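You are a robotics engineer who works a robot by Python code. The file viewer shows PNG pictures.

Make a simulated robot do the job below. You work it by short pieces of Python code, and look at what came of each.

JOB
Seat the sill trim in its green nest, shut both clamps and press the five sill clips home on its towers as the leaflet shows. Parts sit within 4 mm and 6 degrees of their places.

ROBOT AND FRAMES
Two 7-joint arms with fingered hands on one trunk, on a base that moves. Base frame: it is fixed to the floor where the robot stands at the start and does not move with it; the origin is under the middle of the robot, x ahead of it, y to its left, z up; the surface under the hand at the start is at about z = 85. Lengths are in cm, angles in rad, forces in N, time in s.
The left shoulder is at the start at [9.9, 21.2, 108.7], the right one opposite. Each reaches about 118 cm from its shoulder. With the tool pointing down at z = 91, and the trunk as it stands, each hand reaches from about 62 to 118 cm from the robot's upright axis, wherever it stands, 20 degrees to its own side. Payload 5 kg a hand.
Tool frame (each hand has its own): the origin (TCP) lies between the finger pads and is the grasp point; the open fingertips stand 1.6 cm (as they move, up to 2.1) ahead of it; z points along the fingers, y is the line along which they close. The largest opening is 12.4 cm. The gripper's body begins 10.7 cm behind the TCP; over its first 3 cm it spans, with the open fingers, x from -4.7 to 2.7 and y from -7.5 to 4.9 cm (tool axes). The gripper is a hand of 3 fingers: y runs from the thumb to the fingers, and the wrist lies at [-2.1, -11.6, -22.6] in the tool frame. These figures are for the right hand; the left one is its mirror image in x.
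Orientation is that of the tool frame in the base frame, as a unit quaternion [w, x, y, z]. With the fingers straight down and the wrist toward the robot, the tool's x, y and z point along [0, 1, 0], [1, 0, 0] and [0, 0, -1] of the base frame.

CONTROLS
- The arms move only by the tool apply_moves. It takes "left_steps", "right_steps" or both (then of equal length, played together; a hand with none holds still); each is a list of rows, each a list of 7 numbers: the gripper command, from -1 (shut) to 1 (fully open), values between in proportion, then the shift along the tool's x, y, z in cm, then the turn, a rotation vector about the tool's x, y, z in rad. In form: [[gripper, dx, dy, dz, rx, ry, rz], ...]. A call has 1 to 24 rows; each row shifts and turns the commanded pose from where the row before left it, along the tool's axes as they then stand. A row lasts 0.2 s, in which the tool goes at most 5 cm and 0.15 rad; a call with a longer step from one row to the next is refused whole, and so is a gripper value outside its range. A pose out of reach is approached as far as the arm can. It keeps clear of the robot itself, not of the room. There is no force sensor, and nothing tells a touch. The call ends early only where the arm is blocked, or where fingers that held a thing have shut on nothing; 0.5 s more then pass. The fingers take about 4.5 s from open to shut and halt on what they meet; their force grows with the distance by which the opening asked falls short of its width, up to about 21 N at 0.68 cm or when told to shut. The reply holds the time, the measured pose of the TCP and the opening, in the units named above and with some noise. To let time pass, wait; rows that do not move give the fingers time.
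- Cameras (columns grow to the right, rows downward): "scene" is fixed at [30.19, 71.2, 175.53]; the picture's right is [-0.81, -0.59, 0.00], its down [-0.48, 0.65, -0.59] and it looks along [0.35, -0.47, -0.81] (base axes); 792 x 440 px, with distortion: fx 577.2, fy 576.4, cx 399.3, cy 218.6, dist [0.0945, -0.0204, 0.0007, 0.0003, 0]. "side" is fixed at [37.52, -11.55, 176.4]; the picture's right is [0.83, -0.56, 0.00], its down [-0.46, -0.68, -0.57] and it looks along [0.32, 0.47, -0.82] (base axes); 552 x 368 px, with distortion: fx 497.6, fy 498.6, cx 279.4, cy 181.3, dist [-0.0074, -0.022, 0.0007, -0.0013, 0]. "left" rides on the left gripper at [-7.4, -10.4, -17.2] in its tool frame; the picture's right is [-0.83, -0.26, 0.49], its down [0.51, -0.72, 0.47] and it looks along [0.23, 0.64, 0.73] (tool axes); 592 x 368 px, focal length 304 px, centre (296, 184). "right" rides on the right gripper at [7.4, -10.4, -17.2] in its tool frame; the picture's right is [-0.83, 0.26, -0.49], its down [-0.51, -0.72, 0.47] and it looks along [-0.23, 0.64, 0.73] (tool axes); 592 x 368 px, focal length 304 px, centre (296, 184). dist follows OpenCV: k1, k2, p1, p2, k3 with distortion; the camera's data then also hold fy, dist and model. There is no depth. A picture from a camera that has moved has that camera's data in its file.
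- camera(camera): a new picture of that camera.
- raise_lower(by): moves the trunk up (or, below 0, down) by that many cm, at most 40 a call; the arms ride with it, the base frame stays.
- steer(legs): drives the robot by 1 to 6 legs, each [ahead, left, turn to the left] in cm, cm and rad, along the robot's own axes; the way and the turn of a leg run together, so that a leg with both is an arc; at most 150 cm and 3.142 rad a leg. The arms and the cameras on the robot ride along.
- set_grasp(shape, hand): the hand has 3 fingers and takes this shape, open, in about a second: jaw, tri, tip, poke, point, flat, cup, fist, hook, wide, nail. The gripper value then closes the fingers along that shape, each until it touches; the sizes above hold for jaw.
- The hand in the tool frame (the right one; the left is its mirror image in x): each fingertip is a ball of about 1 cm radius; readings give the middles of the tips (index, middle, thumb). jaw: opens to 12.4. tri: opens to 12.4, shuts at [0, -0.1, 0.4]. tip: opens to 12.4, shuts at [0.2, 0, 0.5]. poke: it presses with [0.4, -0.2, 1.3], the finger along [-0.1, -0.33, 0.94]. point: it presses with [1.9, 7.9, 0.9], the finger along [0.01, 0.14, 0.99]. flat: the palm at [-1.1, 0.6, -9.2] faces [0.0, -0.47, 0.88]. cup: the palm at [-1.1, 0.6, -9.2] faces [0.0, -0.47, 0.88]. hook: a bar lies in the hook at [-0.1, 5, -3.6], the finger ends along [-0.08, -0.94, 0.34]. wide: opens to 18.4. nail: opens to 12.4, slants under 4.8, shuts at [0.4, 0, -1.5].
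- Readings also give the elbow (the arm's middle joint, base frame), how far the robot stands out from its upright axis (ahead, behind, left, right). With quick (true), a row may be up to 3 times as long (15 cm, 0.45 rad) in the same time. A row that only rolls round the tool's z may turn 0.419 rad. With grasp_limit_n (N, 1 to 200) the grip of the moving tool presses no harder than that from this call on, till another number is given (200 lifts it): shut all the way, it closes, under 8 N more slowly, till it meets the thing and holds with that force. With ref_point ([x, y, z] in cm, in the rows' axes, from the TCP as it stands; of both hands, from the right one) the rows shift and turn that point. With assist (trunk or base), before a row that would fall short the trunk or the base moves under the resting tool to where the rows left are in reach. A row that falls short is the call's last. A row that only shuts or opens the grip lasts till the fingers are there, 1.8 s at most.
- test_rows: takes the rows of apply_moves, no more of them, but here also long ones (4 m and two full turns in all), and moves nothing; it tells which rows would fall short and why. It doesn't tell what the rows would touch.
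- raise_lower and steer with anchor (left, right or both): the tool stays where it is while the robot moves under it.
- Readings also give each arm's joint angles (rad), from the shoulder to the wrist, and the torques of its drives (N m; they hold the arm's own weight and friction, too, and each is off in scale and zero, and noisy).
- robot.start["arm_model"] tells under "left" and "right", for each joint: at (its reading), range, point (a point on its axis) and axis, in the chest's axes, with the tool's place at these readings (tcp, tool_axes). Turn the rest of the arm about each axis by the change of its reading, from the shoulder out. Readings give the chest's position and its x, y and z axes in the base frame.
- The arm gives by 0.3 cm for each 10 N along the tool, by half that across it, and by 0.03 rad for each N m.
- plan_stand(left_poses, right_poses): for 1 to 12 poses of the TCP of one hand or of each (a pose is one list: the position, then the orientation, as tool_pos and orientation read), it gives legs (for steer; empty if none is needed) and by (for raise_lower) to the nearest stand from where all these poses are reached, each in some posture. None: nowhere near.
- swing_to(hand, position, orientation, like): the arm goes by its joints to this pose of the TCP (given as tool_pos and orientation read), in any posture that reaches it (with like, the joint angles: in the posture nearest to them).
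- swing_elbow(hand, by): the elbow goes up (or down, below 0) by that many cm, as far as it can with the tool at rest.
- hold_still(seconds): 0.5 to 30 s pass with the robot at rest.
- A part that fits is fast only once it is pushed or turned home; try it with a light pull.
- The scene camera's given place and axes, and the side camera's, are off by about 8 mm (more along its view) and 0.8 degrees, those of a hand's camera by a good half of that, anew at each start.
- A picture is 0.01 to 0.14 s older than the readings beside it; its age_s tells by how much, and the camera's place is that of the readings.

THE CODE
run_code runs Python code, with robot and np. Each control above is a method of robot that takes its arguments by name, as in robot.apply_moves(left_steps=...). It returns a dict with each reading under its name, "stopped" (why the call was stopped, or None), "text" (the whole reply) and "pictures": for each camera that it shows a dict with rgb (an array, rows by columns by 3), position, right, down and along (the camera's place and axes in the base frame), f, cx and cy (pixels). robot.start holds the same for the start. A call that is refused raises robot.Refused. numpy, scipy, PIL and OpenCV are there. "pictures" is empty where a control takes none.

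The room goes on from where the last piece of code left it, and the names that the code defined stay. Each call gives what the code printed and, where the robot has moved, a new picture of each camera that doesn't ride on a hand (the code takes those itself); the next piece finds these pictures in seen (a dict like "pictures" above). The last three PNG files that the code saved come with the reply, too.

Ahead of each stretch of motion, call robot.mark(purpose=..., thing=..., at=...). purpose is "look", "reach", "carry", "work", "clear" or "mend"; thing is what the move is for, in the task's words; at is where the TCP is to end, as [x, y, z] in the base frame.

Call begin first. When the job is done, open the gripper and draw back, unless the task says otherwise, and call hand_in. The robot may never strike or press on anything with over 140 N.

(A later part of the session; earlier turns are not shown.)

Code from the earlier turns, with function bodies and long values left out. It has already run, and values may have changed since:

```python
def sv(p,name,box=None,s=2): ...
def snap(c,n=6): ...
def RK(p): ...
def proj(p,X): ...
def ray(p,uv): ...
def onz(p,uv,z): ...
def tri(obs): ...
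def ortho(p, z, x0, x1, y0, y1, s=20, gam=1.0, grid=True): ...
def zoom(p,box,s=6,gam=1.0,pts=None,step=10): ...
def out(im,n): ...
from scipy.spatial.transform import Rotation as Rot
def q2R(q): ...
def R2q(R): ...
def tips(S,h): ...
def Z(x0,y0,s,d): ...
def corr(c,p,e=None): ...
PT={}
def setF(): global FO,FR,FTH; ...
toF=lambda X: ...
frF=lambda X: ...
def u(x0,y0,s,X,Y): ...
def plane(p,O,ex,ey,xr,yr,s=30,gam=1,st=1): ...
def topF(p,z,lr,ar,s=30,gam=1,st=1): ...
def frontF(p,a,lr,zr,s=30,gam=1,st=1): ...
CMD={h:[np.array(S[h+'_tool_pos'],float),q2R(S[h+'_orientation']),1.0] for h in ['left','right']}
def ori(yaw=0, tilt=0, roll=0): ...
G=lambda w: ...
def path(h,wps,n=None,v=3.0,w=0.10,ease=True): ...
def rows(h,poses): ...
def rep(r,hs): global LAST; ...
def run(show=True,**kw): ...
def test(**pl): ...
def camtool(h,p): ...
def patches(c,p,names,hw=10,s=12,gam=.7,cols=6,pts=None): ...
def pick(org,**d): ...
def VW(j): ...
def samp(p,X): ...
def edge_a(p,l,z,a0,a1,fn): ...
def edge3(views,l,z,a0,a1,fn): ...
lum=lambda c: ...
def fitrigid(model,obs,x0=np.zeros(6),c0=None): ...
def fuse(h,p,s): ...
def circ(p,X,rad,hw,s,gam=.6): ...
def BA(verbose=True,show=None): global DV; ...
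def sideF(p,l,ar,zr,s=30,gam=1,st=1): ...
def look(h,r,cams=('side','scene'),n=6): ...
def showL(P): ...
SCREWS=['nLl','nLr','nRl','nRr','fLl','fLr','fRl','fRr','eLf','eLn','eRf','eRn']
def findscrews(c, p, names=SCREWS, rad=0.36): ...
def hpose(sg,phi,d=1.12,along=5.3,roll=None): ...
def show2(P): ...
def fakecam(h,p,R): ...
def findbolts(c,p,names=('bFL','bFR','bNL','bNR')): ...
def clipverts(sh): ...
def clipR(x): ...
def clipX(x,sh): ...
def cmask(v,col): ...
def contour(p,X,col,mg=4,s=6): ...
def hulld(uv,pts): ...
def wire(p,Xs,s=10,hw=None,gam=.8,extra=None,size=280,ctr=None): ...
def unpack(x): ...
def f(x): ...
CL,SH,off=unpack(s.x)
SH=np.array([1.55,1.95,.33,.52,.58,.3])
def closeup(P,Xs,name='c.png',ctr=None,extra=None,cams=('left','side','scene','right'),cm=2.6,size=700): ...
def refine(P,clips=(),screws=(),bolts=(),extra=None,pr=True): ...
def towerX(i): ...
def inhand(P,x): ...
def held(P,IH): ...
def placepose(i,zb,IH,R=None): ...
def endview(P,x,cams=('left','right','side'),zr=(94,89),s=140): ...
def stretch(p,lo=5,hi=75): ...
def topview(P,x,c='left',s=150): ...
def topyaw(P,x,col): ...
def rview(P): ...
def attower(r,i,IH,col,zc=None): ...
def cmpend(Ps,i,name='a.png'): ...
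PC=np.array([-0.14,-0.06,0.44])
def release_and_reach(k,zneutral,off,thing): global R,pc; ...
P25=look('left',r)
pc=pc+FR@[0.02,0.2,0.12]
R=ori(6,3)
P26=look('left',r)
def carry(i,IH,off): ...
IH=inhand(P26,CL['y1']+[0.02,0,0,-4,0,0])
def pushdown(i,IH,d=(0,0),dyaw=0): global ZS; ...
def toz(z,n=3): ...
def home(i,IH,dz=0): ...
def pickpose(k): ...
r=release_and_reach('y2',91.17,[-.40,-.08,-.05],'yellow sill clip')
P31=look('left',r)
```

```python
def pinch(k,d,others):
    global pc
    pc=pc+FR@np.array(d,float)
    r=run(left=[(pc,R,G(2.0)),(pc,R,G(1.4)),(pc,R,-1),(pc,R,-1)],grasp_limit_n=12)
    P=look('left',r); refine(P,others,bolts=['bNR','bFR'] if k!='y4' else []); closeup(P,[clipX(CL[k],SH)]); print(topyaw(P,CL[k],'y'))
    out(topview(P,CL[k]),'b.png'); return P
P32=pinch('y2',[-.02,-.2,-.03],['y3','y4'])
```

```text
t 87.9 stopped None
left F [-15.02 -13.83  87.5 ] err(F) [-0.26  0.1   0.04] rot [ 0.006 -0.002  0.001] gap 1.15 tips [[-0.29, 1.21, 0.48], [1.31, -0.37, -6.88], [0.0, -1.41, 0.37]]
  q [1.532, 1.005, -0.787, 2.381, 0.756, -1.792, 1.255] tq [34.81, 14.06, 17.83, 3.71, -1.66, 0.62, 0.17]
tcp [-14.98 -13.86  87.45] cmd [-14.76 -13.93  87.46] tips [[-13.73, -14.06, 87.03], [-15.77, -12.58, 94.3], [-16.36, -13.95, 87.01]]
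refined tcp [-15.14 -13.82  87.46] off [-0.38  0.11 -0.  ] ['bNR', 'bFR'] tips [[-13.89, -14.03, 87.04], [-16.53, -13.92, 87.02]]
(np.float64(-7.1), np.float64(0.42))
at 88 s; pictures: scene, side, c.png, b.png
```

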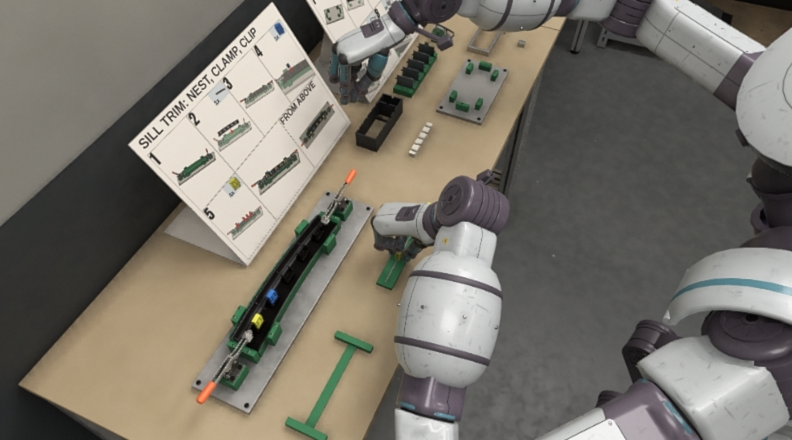

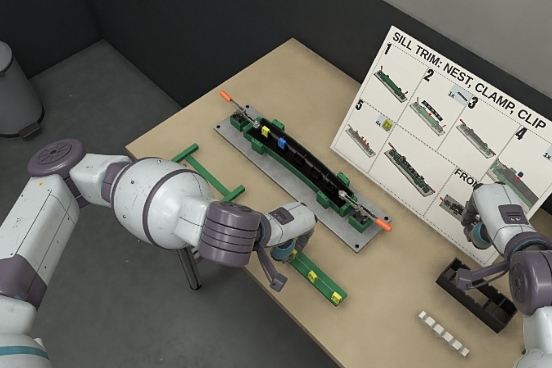

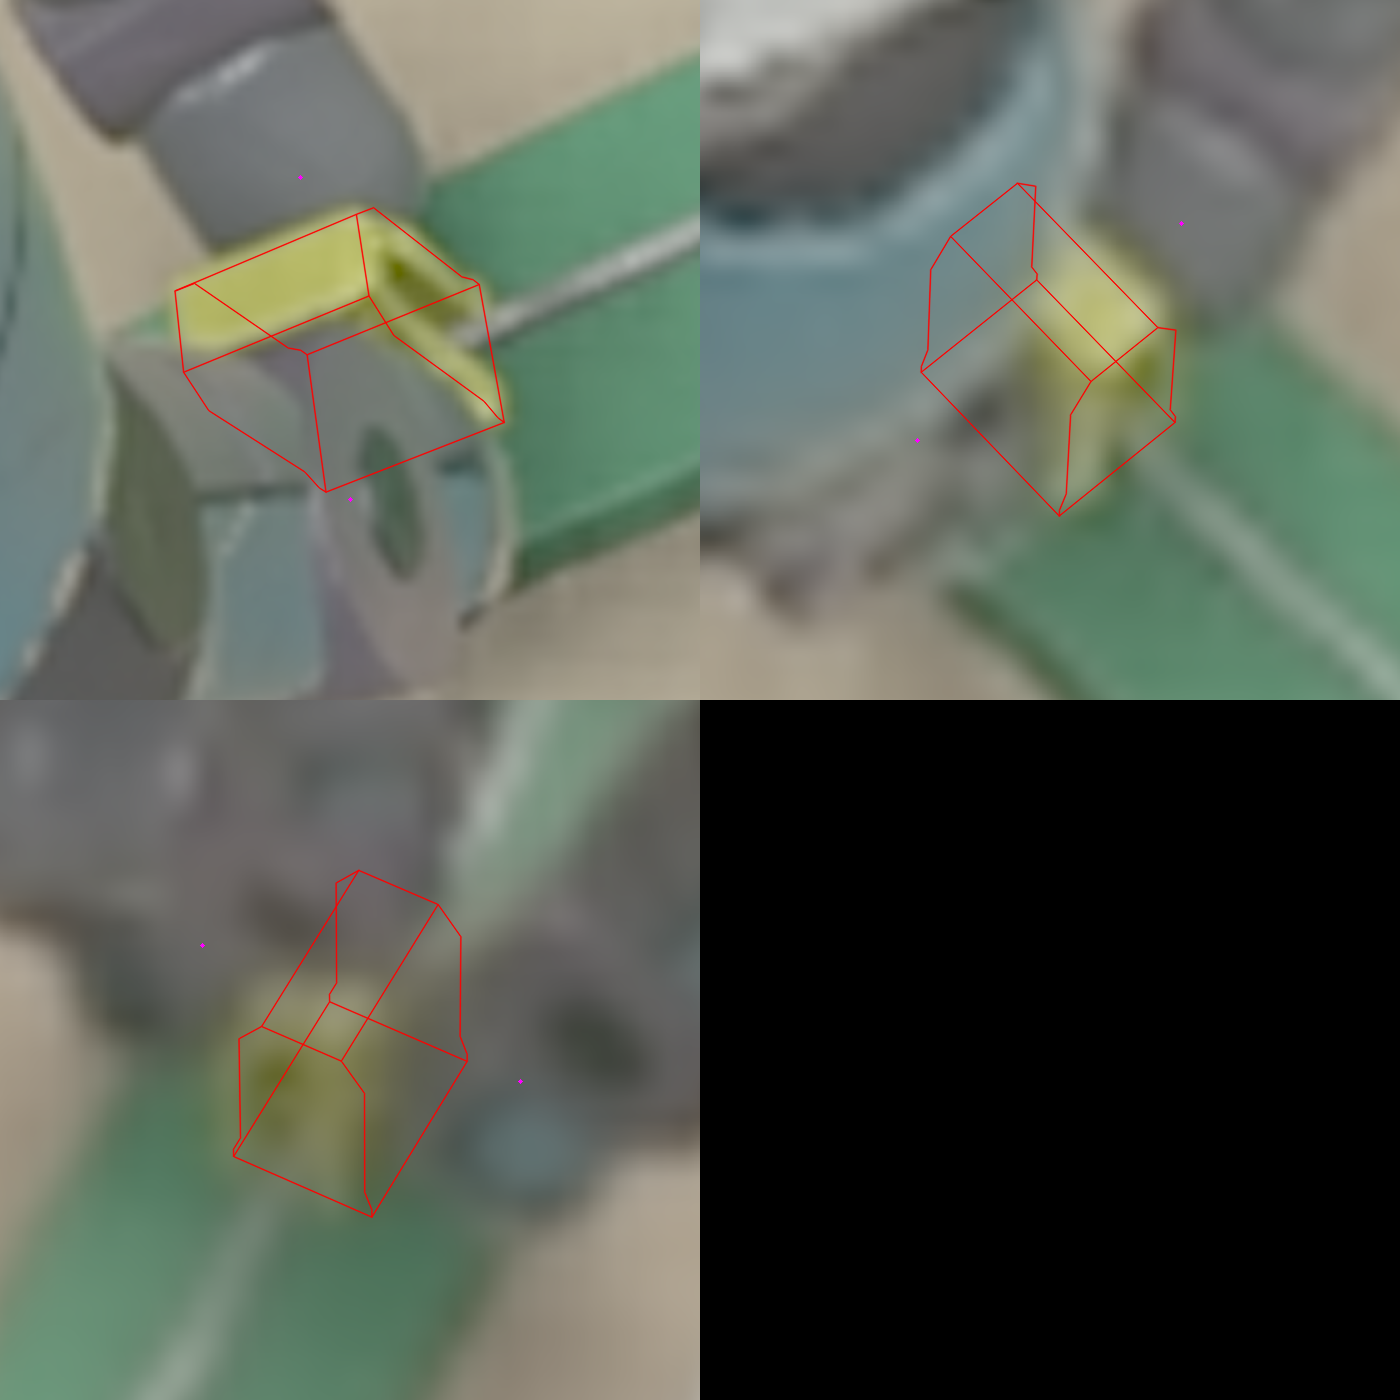

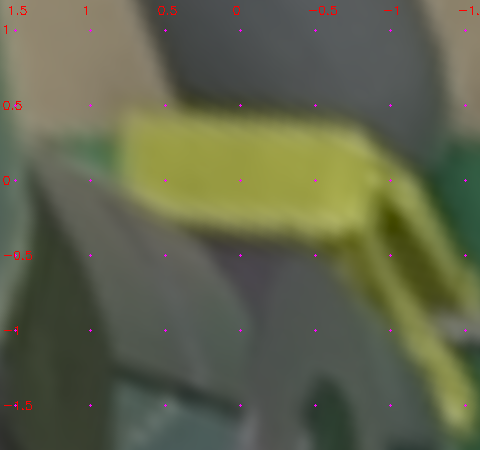

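```python
IH=inhand(P32,CL['y2']+[0.04,0,0,-2,0,0]); print(np.round(IH[0],2))
r=carry(3,IH,[-.14,0,-.05])
P33,x=attower(r,3,IH,'y')
```

```text
[-0.1  -0.05  1.71]
t 91.6 stopped None
left F [ 0.51  0.14 92.77] err(F) [-0.12  0.05 -0.14] rot [-0.    -0.004  0.001] gap 1.16 tips [[-0.31, 1.16, 0.41], [1.34, -0.3, -7.01], [0.02, -1.44, 0.18]]
  q [1.606, 1.101, -0.686, 1.976, 0.86, -1.593, 0.941] tq [40.06, 18.77, 21.09, 5.1, -1.42, 1.03, 0.06]
tcp [ 0.46  0.23 92.76] cmd [ 0.63  0.09 92.91] tips [[1.67, 0.11, 92.41], [-0.38, 1.5, 99.74], [-0.96, 0.03, 92.52]]
refined tcp [ 0.48  0.21 92.77] off [-0.16  0.12 -0.14] ['nLl', 'nLr', 'nRl', 'nRr', 'fRl', 'fRr', 'eLn', 'eRf', 'eRn'] tips [[1.69, 0.08, 92.42], [-0.94, 0.01, 92.53]]
clip if unmoved [ 0.52  0.1  91.06 -0.07  0.06 -0.2 ] top (np.float64(0.5), np.float64(0.35))
at 92 s; pictures: scene, side, c.png, b.png
```

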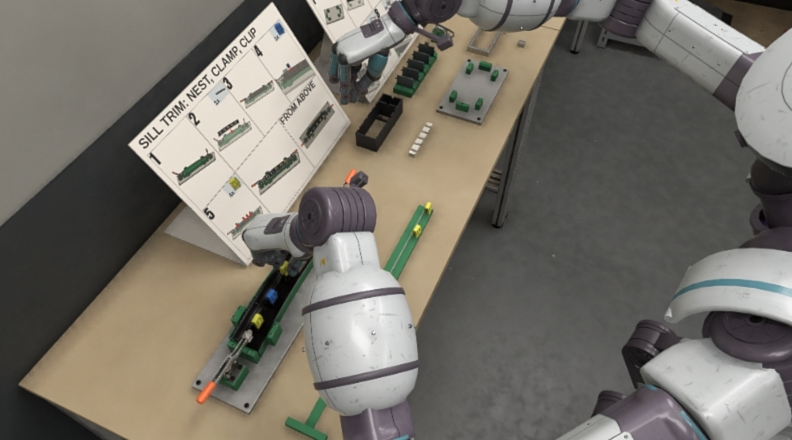

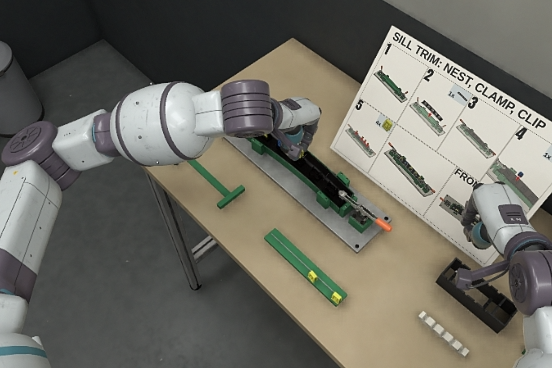

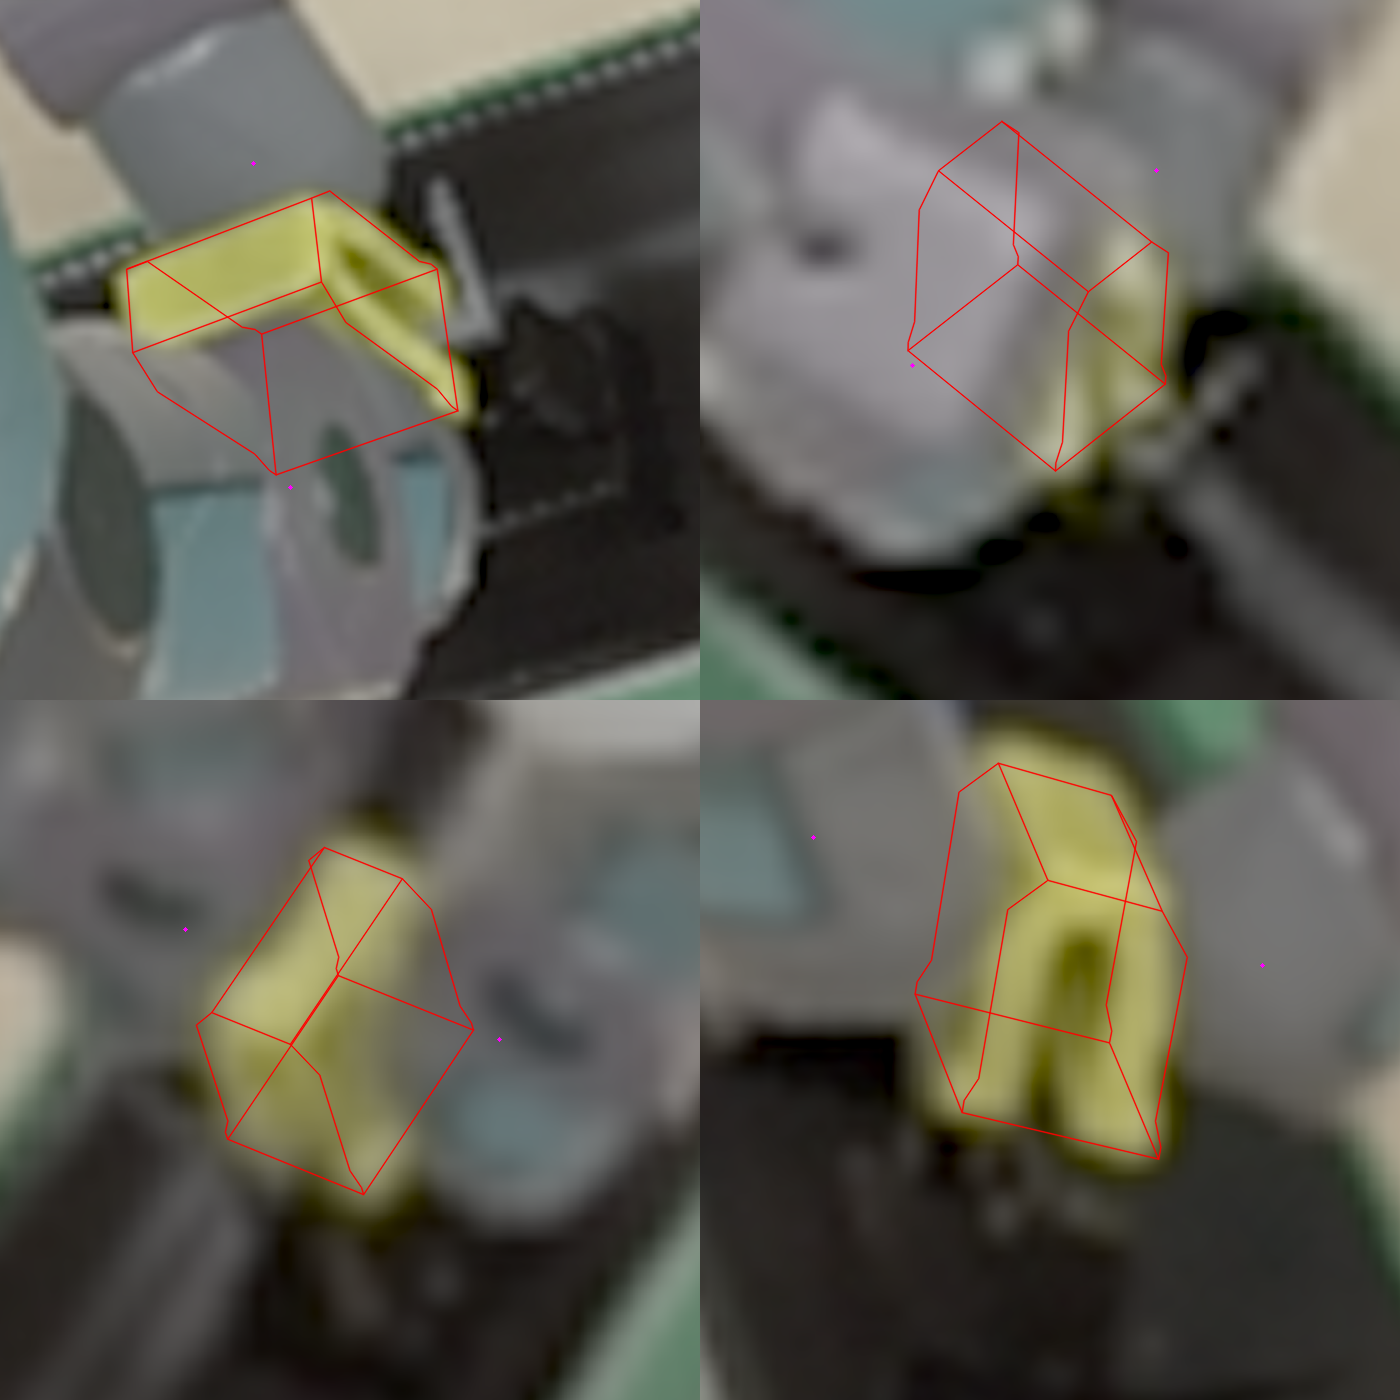

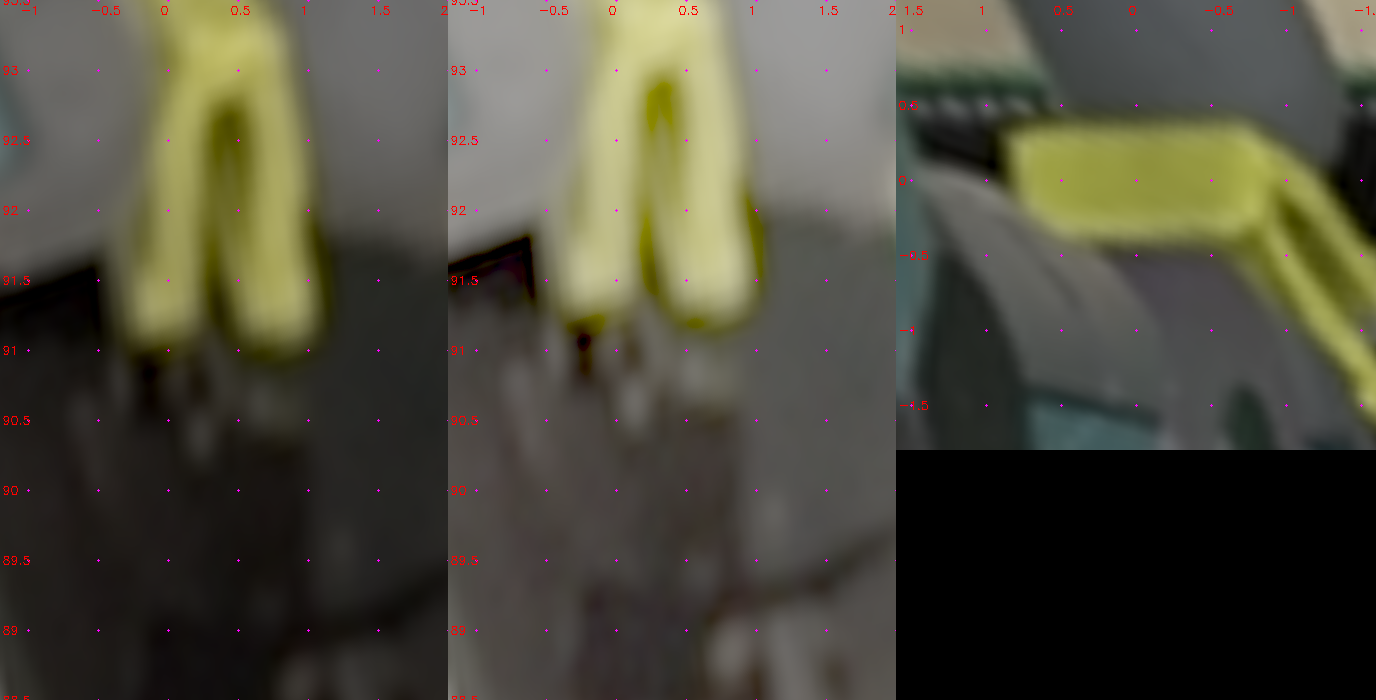

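```python
r=pushdown(3,IH,(.08,-.10),0)
P34,x=attower(r,3,IH,'y',89.8)
```

```text
t 93.5 stopped None
left F [ 0.47 -0.06 91.31] err(F) [-0.24 -0.05  0.02] rot [-0.    -0.004 -0.002] gap 1.2 tips [[-0.31, 1.16, 0.41], [1.34, -0.3, -7.01], [0.02, -1.44, 0.18]]
  q [1.578, 1.105, -0.689, 1.981, 0.843, -1.571, 0.953] tq [37.67, 18.51, 20.95, 3.9, -0.71, 0.6, -0.12]
tcp [ 0.49 -0.05 91.33] cmd [ 0.71 -0.01 91.29] tips [[1.71, -0.18, 90.98], [-0.36, 1.21, 98.31], [-0.92, -0.26, 91.08]]
refined tcp [ 0.48  0.05 91.27] off [-0.23  0.06 -0.02] ['nLl', 'nLr', 'nRl', 'nRr', 'fRl', 'fRr', 'eLn', 'eRf', 'eRn'] tips [[1.7, -0.07, 90.92], [-0.93, -0.15, 91.02]]
clip if unmoved [ 0.53 -0.05 89.56  0.04 -0.04 -0.12] top (np.float64(0.1), np.float64(0.37))
at 93 s; pictures: scene, side, c.png, b.png
```

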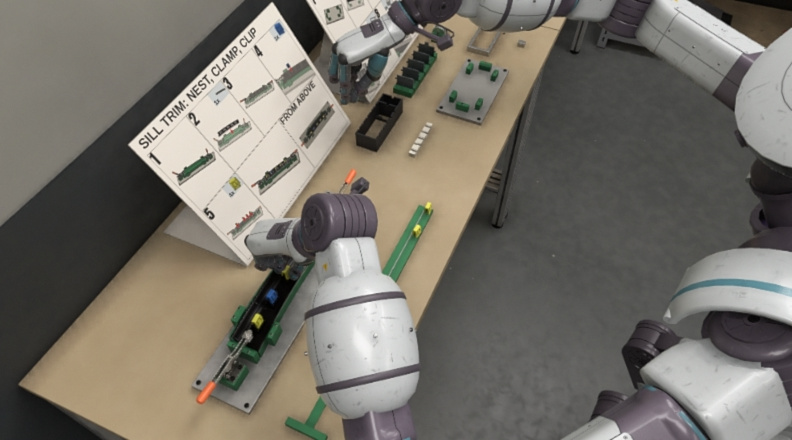

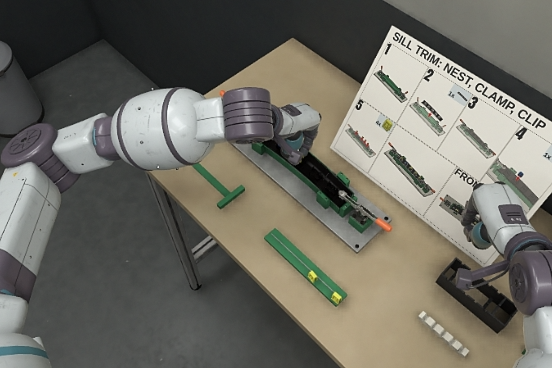

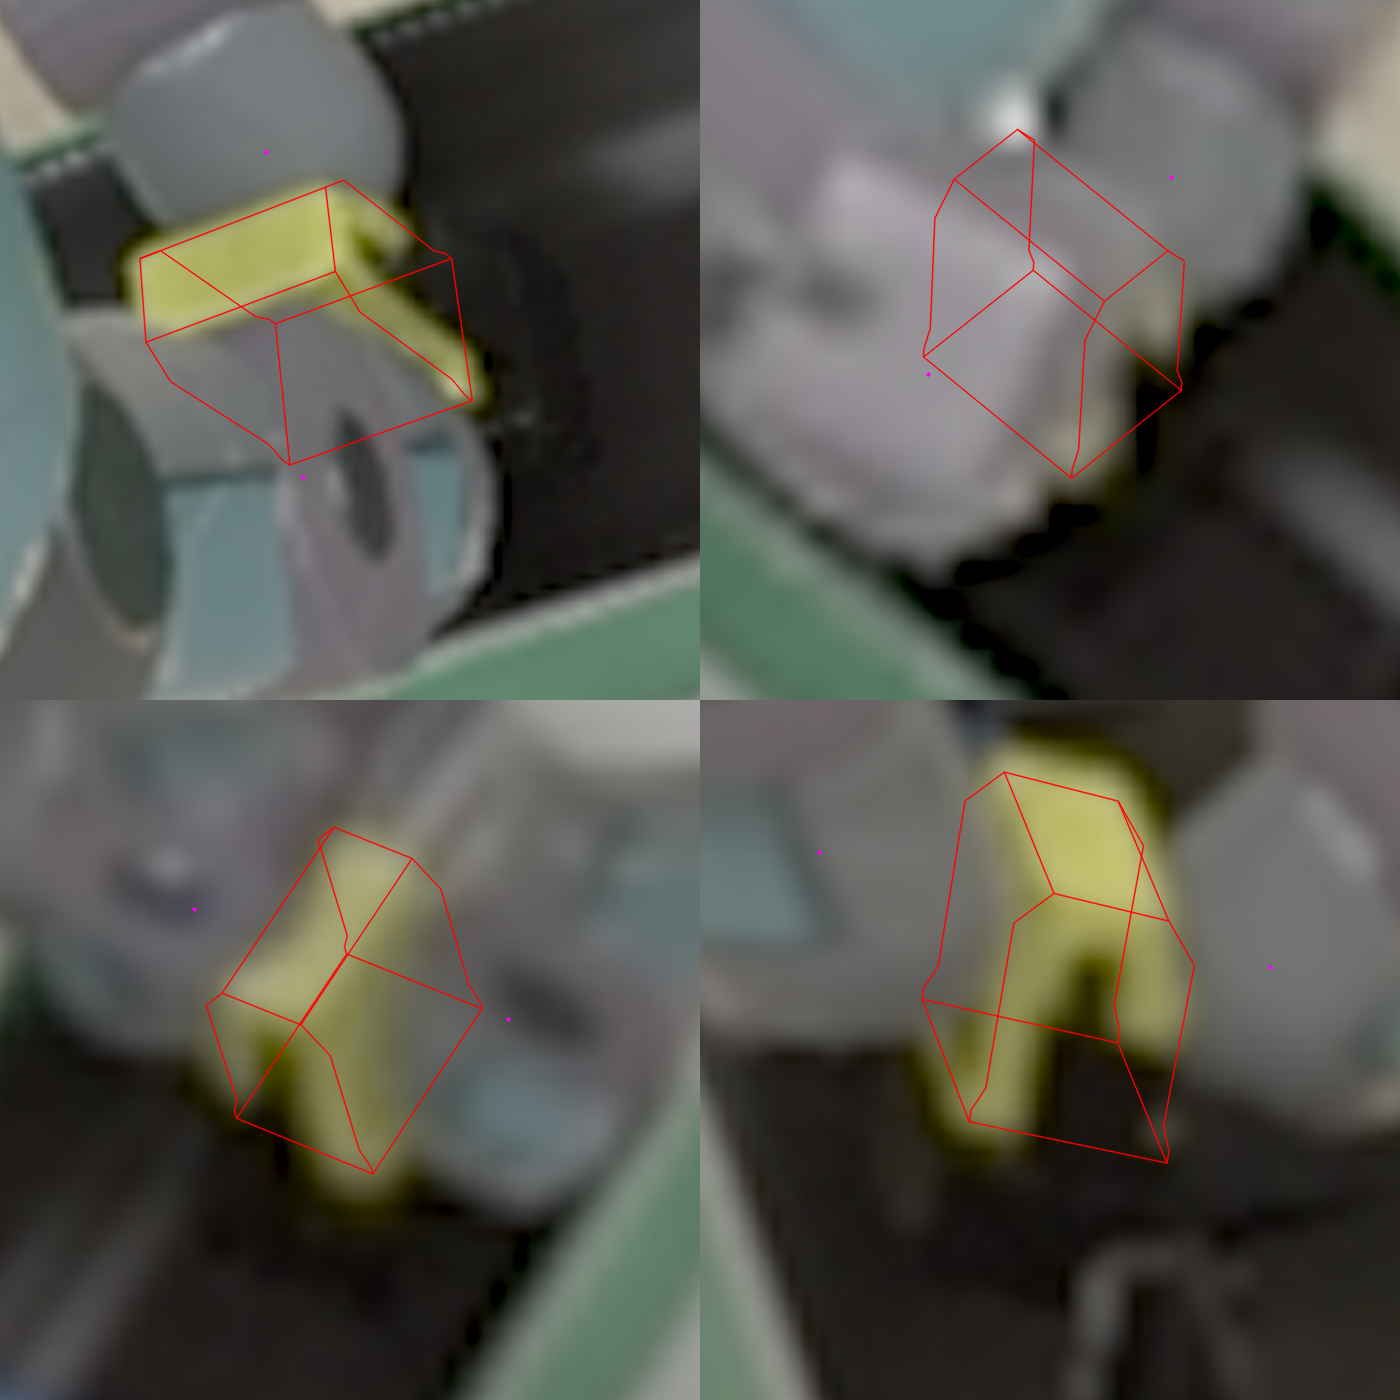

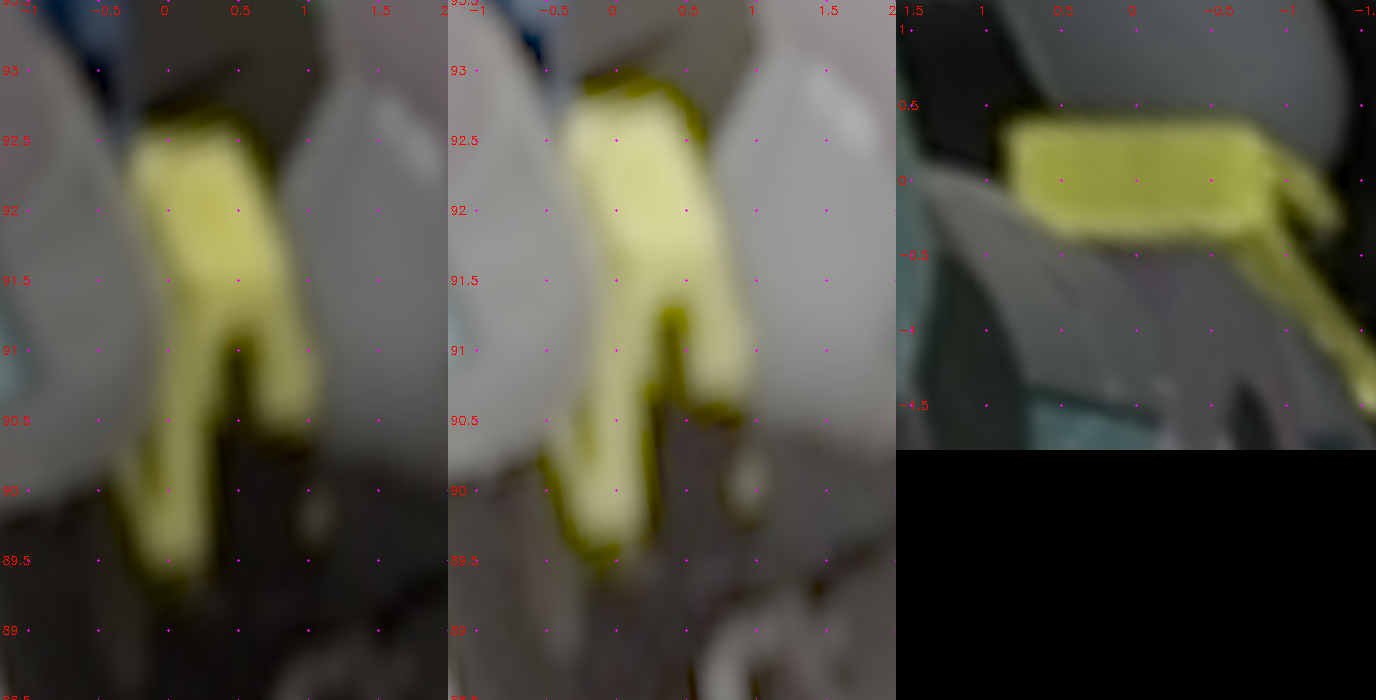

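```python
P35,P36=home(3,IH,0.03)
```

```text
t 94.5 stopped None
left F [ 0.49 -0.05 91.03] err(F) [-0.22 -0.04  0.36] rot [-0.003 -0.002 -0.002] gap 1.16 tips [[-0.28, 1.31, 0.48], [1.29, -0.27, -7.09], [0.02, -1.44, 0.18]]
  q [1.571, 1.105, -0.689, 1.981, 0.836, -1.564, 0.956] tq [32.2, 15.45, 14.66, 4.85, 0.59, 0.45, -0.23]
tcp [ 0.48 -0.1  90.99] cmd [ 0.71 -0.01 90.67] tips [[1.84, -0.17, 90.58], [-0.36, 1.12, 98.05], [-0.93, -0.3, 90.74]]
refined tcp [ 0.48 -0.   90.96] off [-0.23  0.01  0.29] ['nLl', 'nLr', 'nRl', 'nRr', 'fRl', 'fRr', 'eLn', 'eRf', 'eRn'] tips [[1.84, -0.08, 90.55], [-0.93, -0.21, 90.71]]
clip if unmoved [ 0.53 -0.11 89.25  0.06 -0.2  -0.13] top (np.float64(0.1), np.float64(0.54))
t 95.5 stopped None
left F [ 0.67  0.09 91.11] err(F) [-0.04  0.1  -0.43] rot [0.004 0.002 0.001] gap 0.99 tips [[-0.22, 1.16, 0.56], [1.29, -0.27, -7.09], [-0.03, -1.4, 0.34]]
  q [1.59, 1.108, -0.709, 1.979, 0.848, -1.566, 0.956] tq [44.58, 19.23, 26.28, 4.96, -1.65, 1.47, 0.1]
tcp [ 0.56  0.06 91.13] cmd [ 0.71 -0.01 91.54] tips [[1.77, 0.03, 90.62], [-0.22, 1.26, 98.2], [-0.8, -0.18, 90.73]]
refined tcp [ 0.55  0.05 91.07] off [-0.16  0.06 -0.47] ['nLl', 'nLr', 'nRl', 'nRr', 'fRl', 'fRr', 'eLn', 'eRf', 'eRn'] tips [[1.76, 0.01, 90.56], [-0.81, -0.2, 90.67]]
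clip if unmoved [ 0.59 -0.05 89.36 -0.02  0.27 -0.01] top (np.float64(0.7), np.float64(0.38))
at 95 s; pictures: scene, side, c.png, b.png, a.png
```

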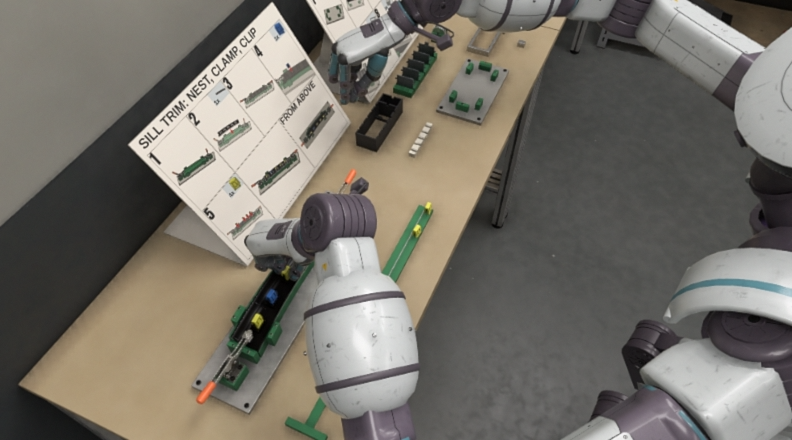

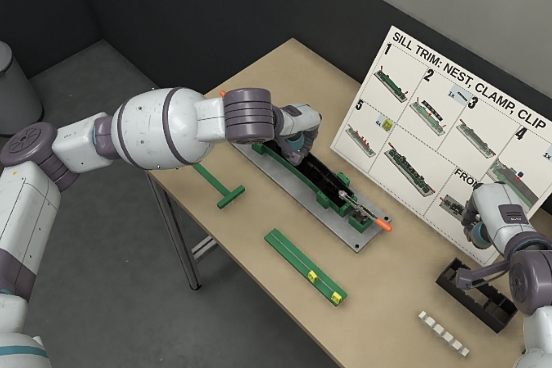

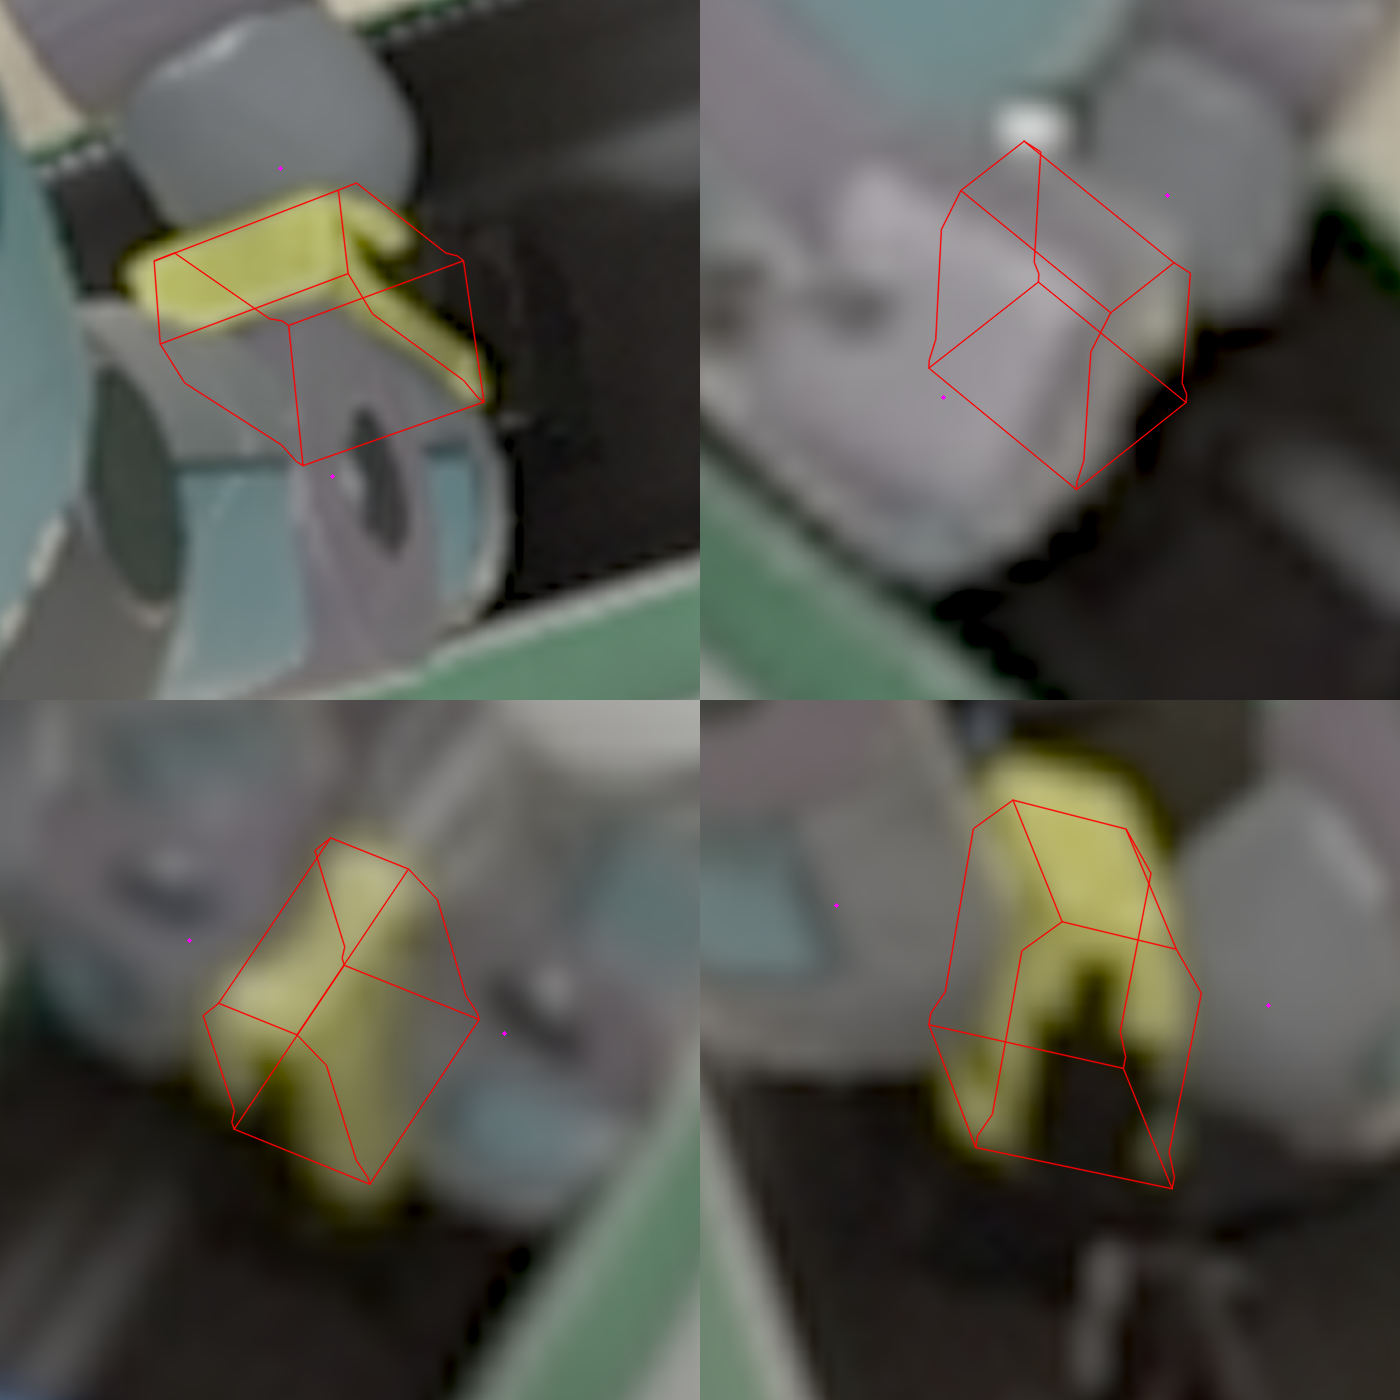

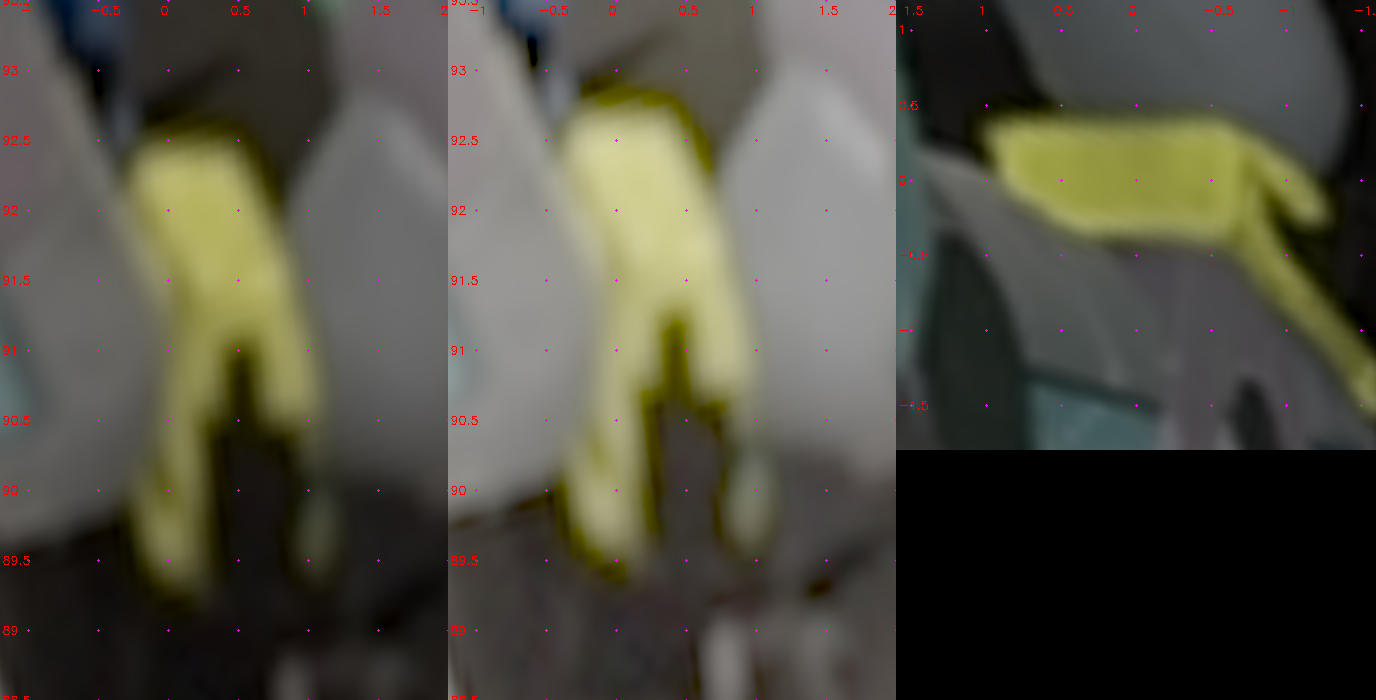

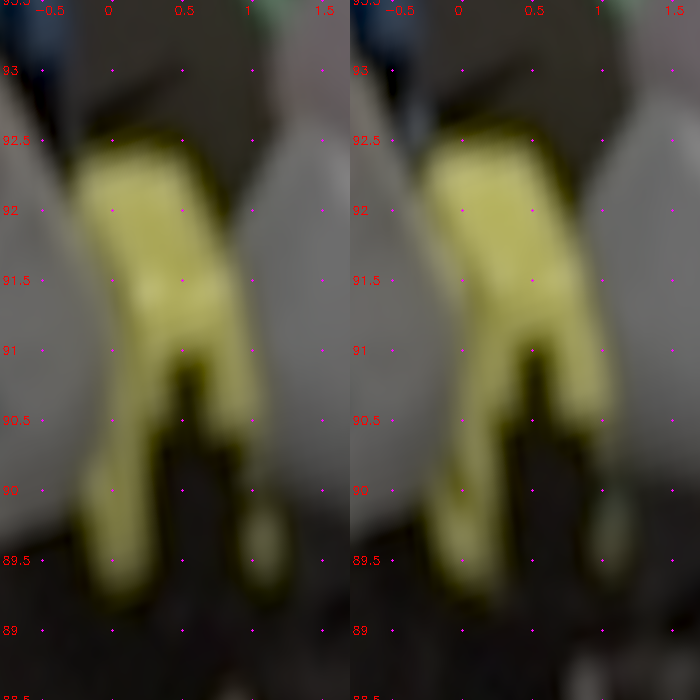

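```python
r=release_and_reach('y3',91.02,[-.41,.08,-.02],'yellow sill clip')
P37=look('left',r); refine(P37,['y4'],bolts=['bNR','bFR']); closeup(P37,[clipX(CL['y3'],SH)]); print(topyaw(P37,CL['y3'],'y'))
out(np.hstack([topview(P37,CL[k]) for k in ['y3','y4']]),'b.png')
out(zoom(corr('left',P37['left']),(0,0,592,368),2,0.6,[PT[k] for k in SCREWS+['bNR','bFR','tFR','tNR']],20),'a.png')
```

```text
t 97.2 stopped None
open 2.13 [[-0.21, 1.9, 0.5], [1.33, -0.49, -6.41], [-0.02, -2.13, 0.36]]
t 102.1 stopped None
left F [-16.02 -20.07  87.57] err(F) [-0.5   0.01  0.11] rot [0.001 0.002 0.001] gap 2.32 tips [[-0.11, 2.05, 0.5], [1.29, -0.38, -5.69], [-0.02, -2.13, 0.36]]
  q [1.641, 0.902, -0.913, 2.374, 0.75, -1.808, 1.267] tq [39.02, 9.76, 18.07, 3.82, -1.78, 0.68, 0.07]
want [-15.93 -20.01  87.44]
tcp [-15.96 -20.04  87.54] cmd [-15.52 -20.09  87.46] tips [[-13.9, -20.22, 87.14], [-16.6, -18.74, 93.2], [-18.07, -20.0, 87.07]]
refined tcp [-16.03 -20.    87.55] off [-0.5   0.09  0.09] ['bNR', 'bFR'] tips [[-13.96, -20.17, 87.15], [-18.13, -19.95, 87.08]]
(np.float64(-7.5), np.float64(0.41))
at 102 s; pictures: scene, side, c.png, b.png, a.png
```

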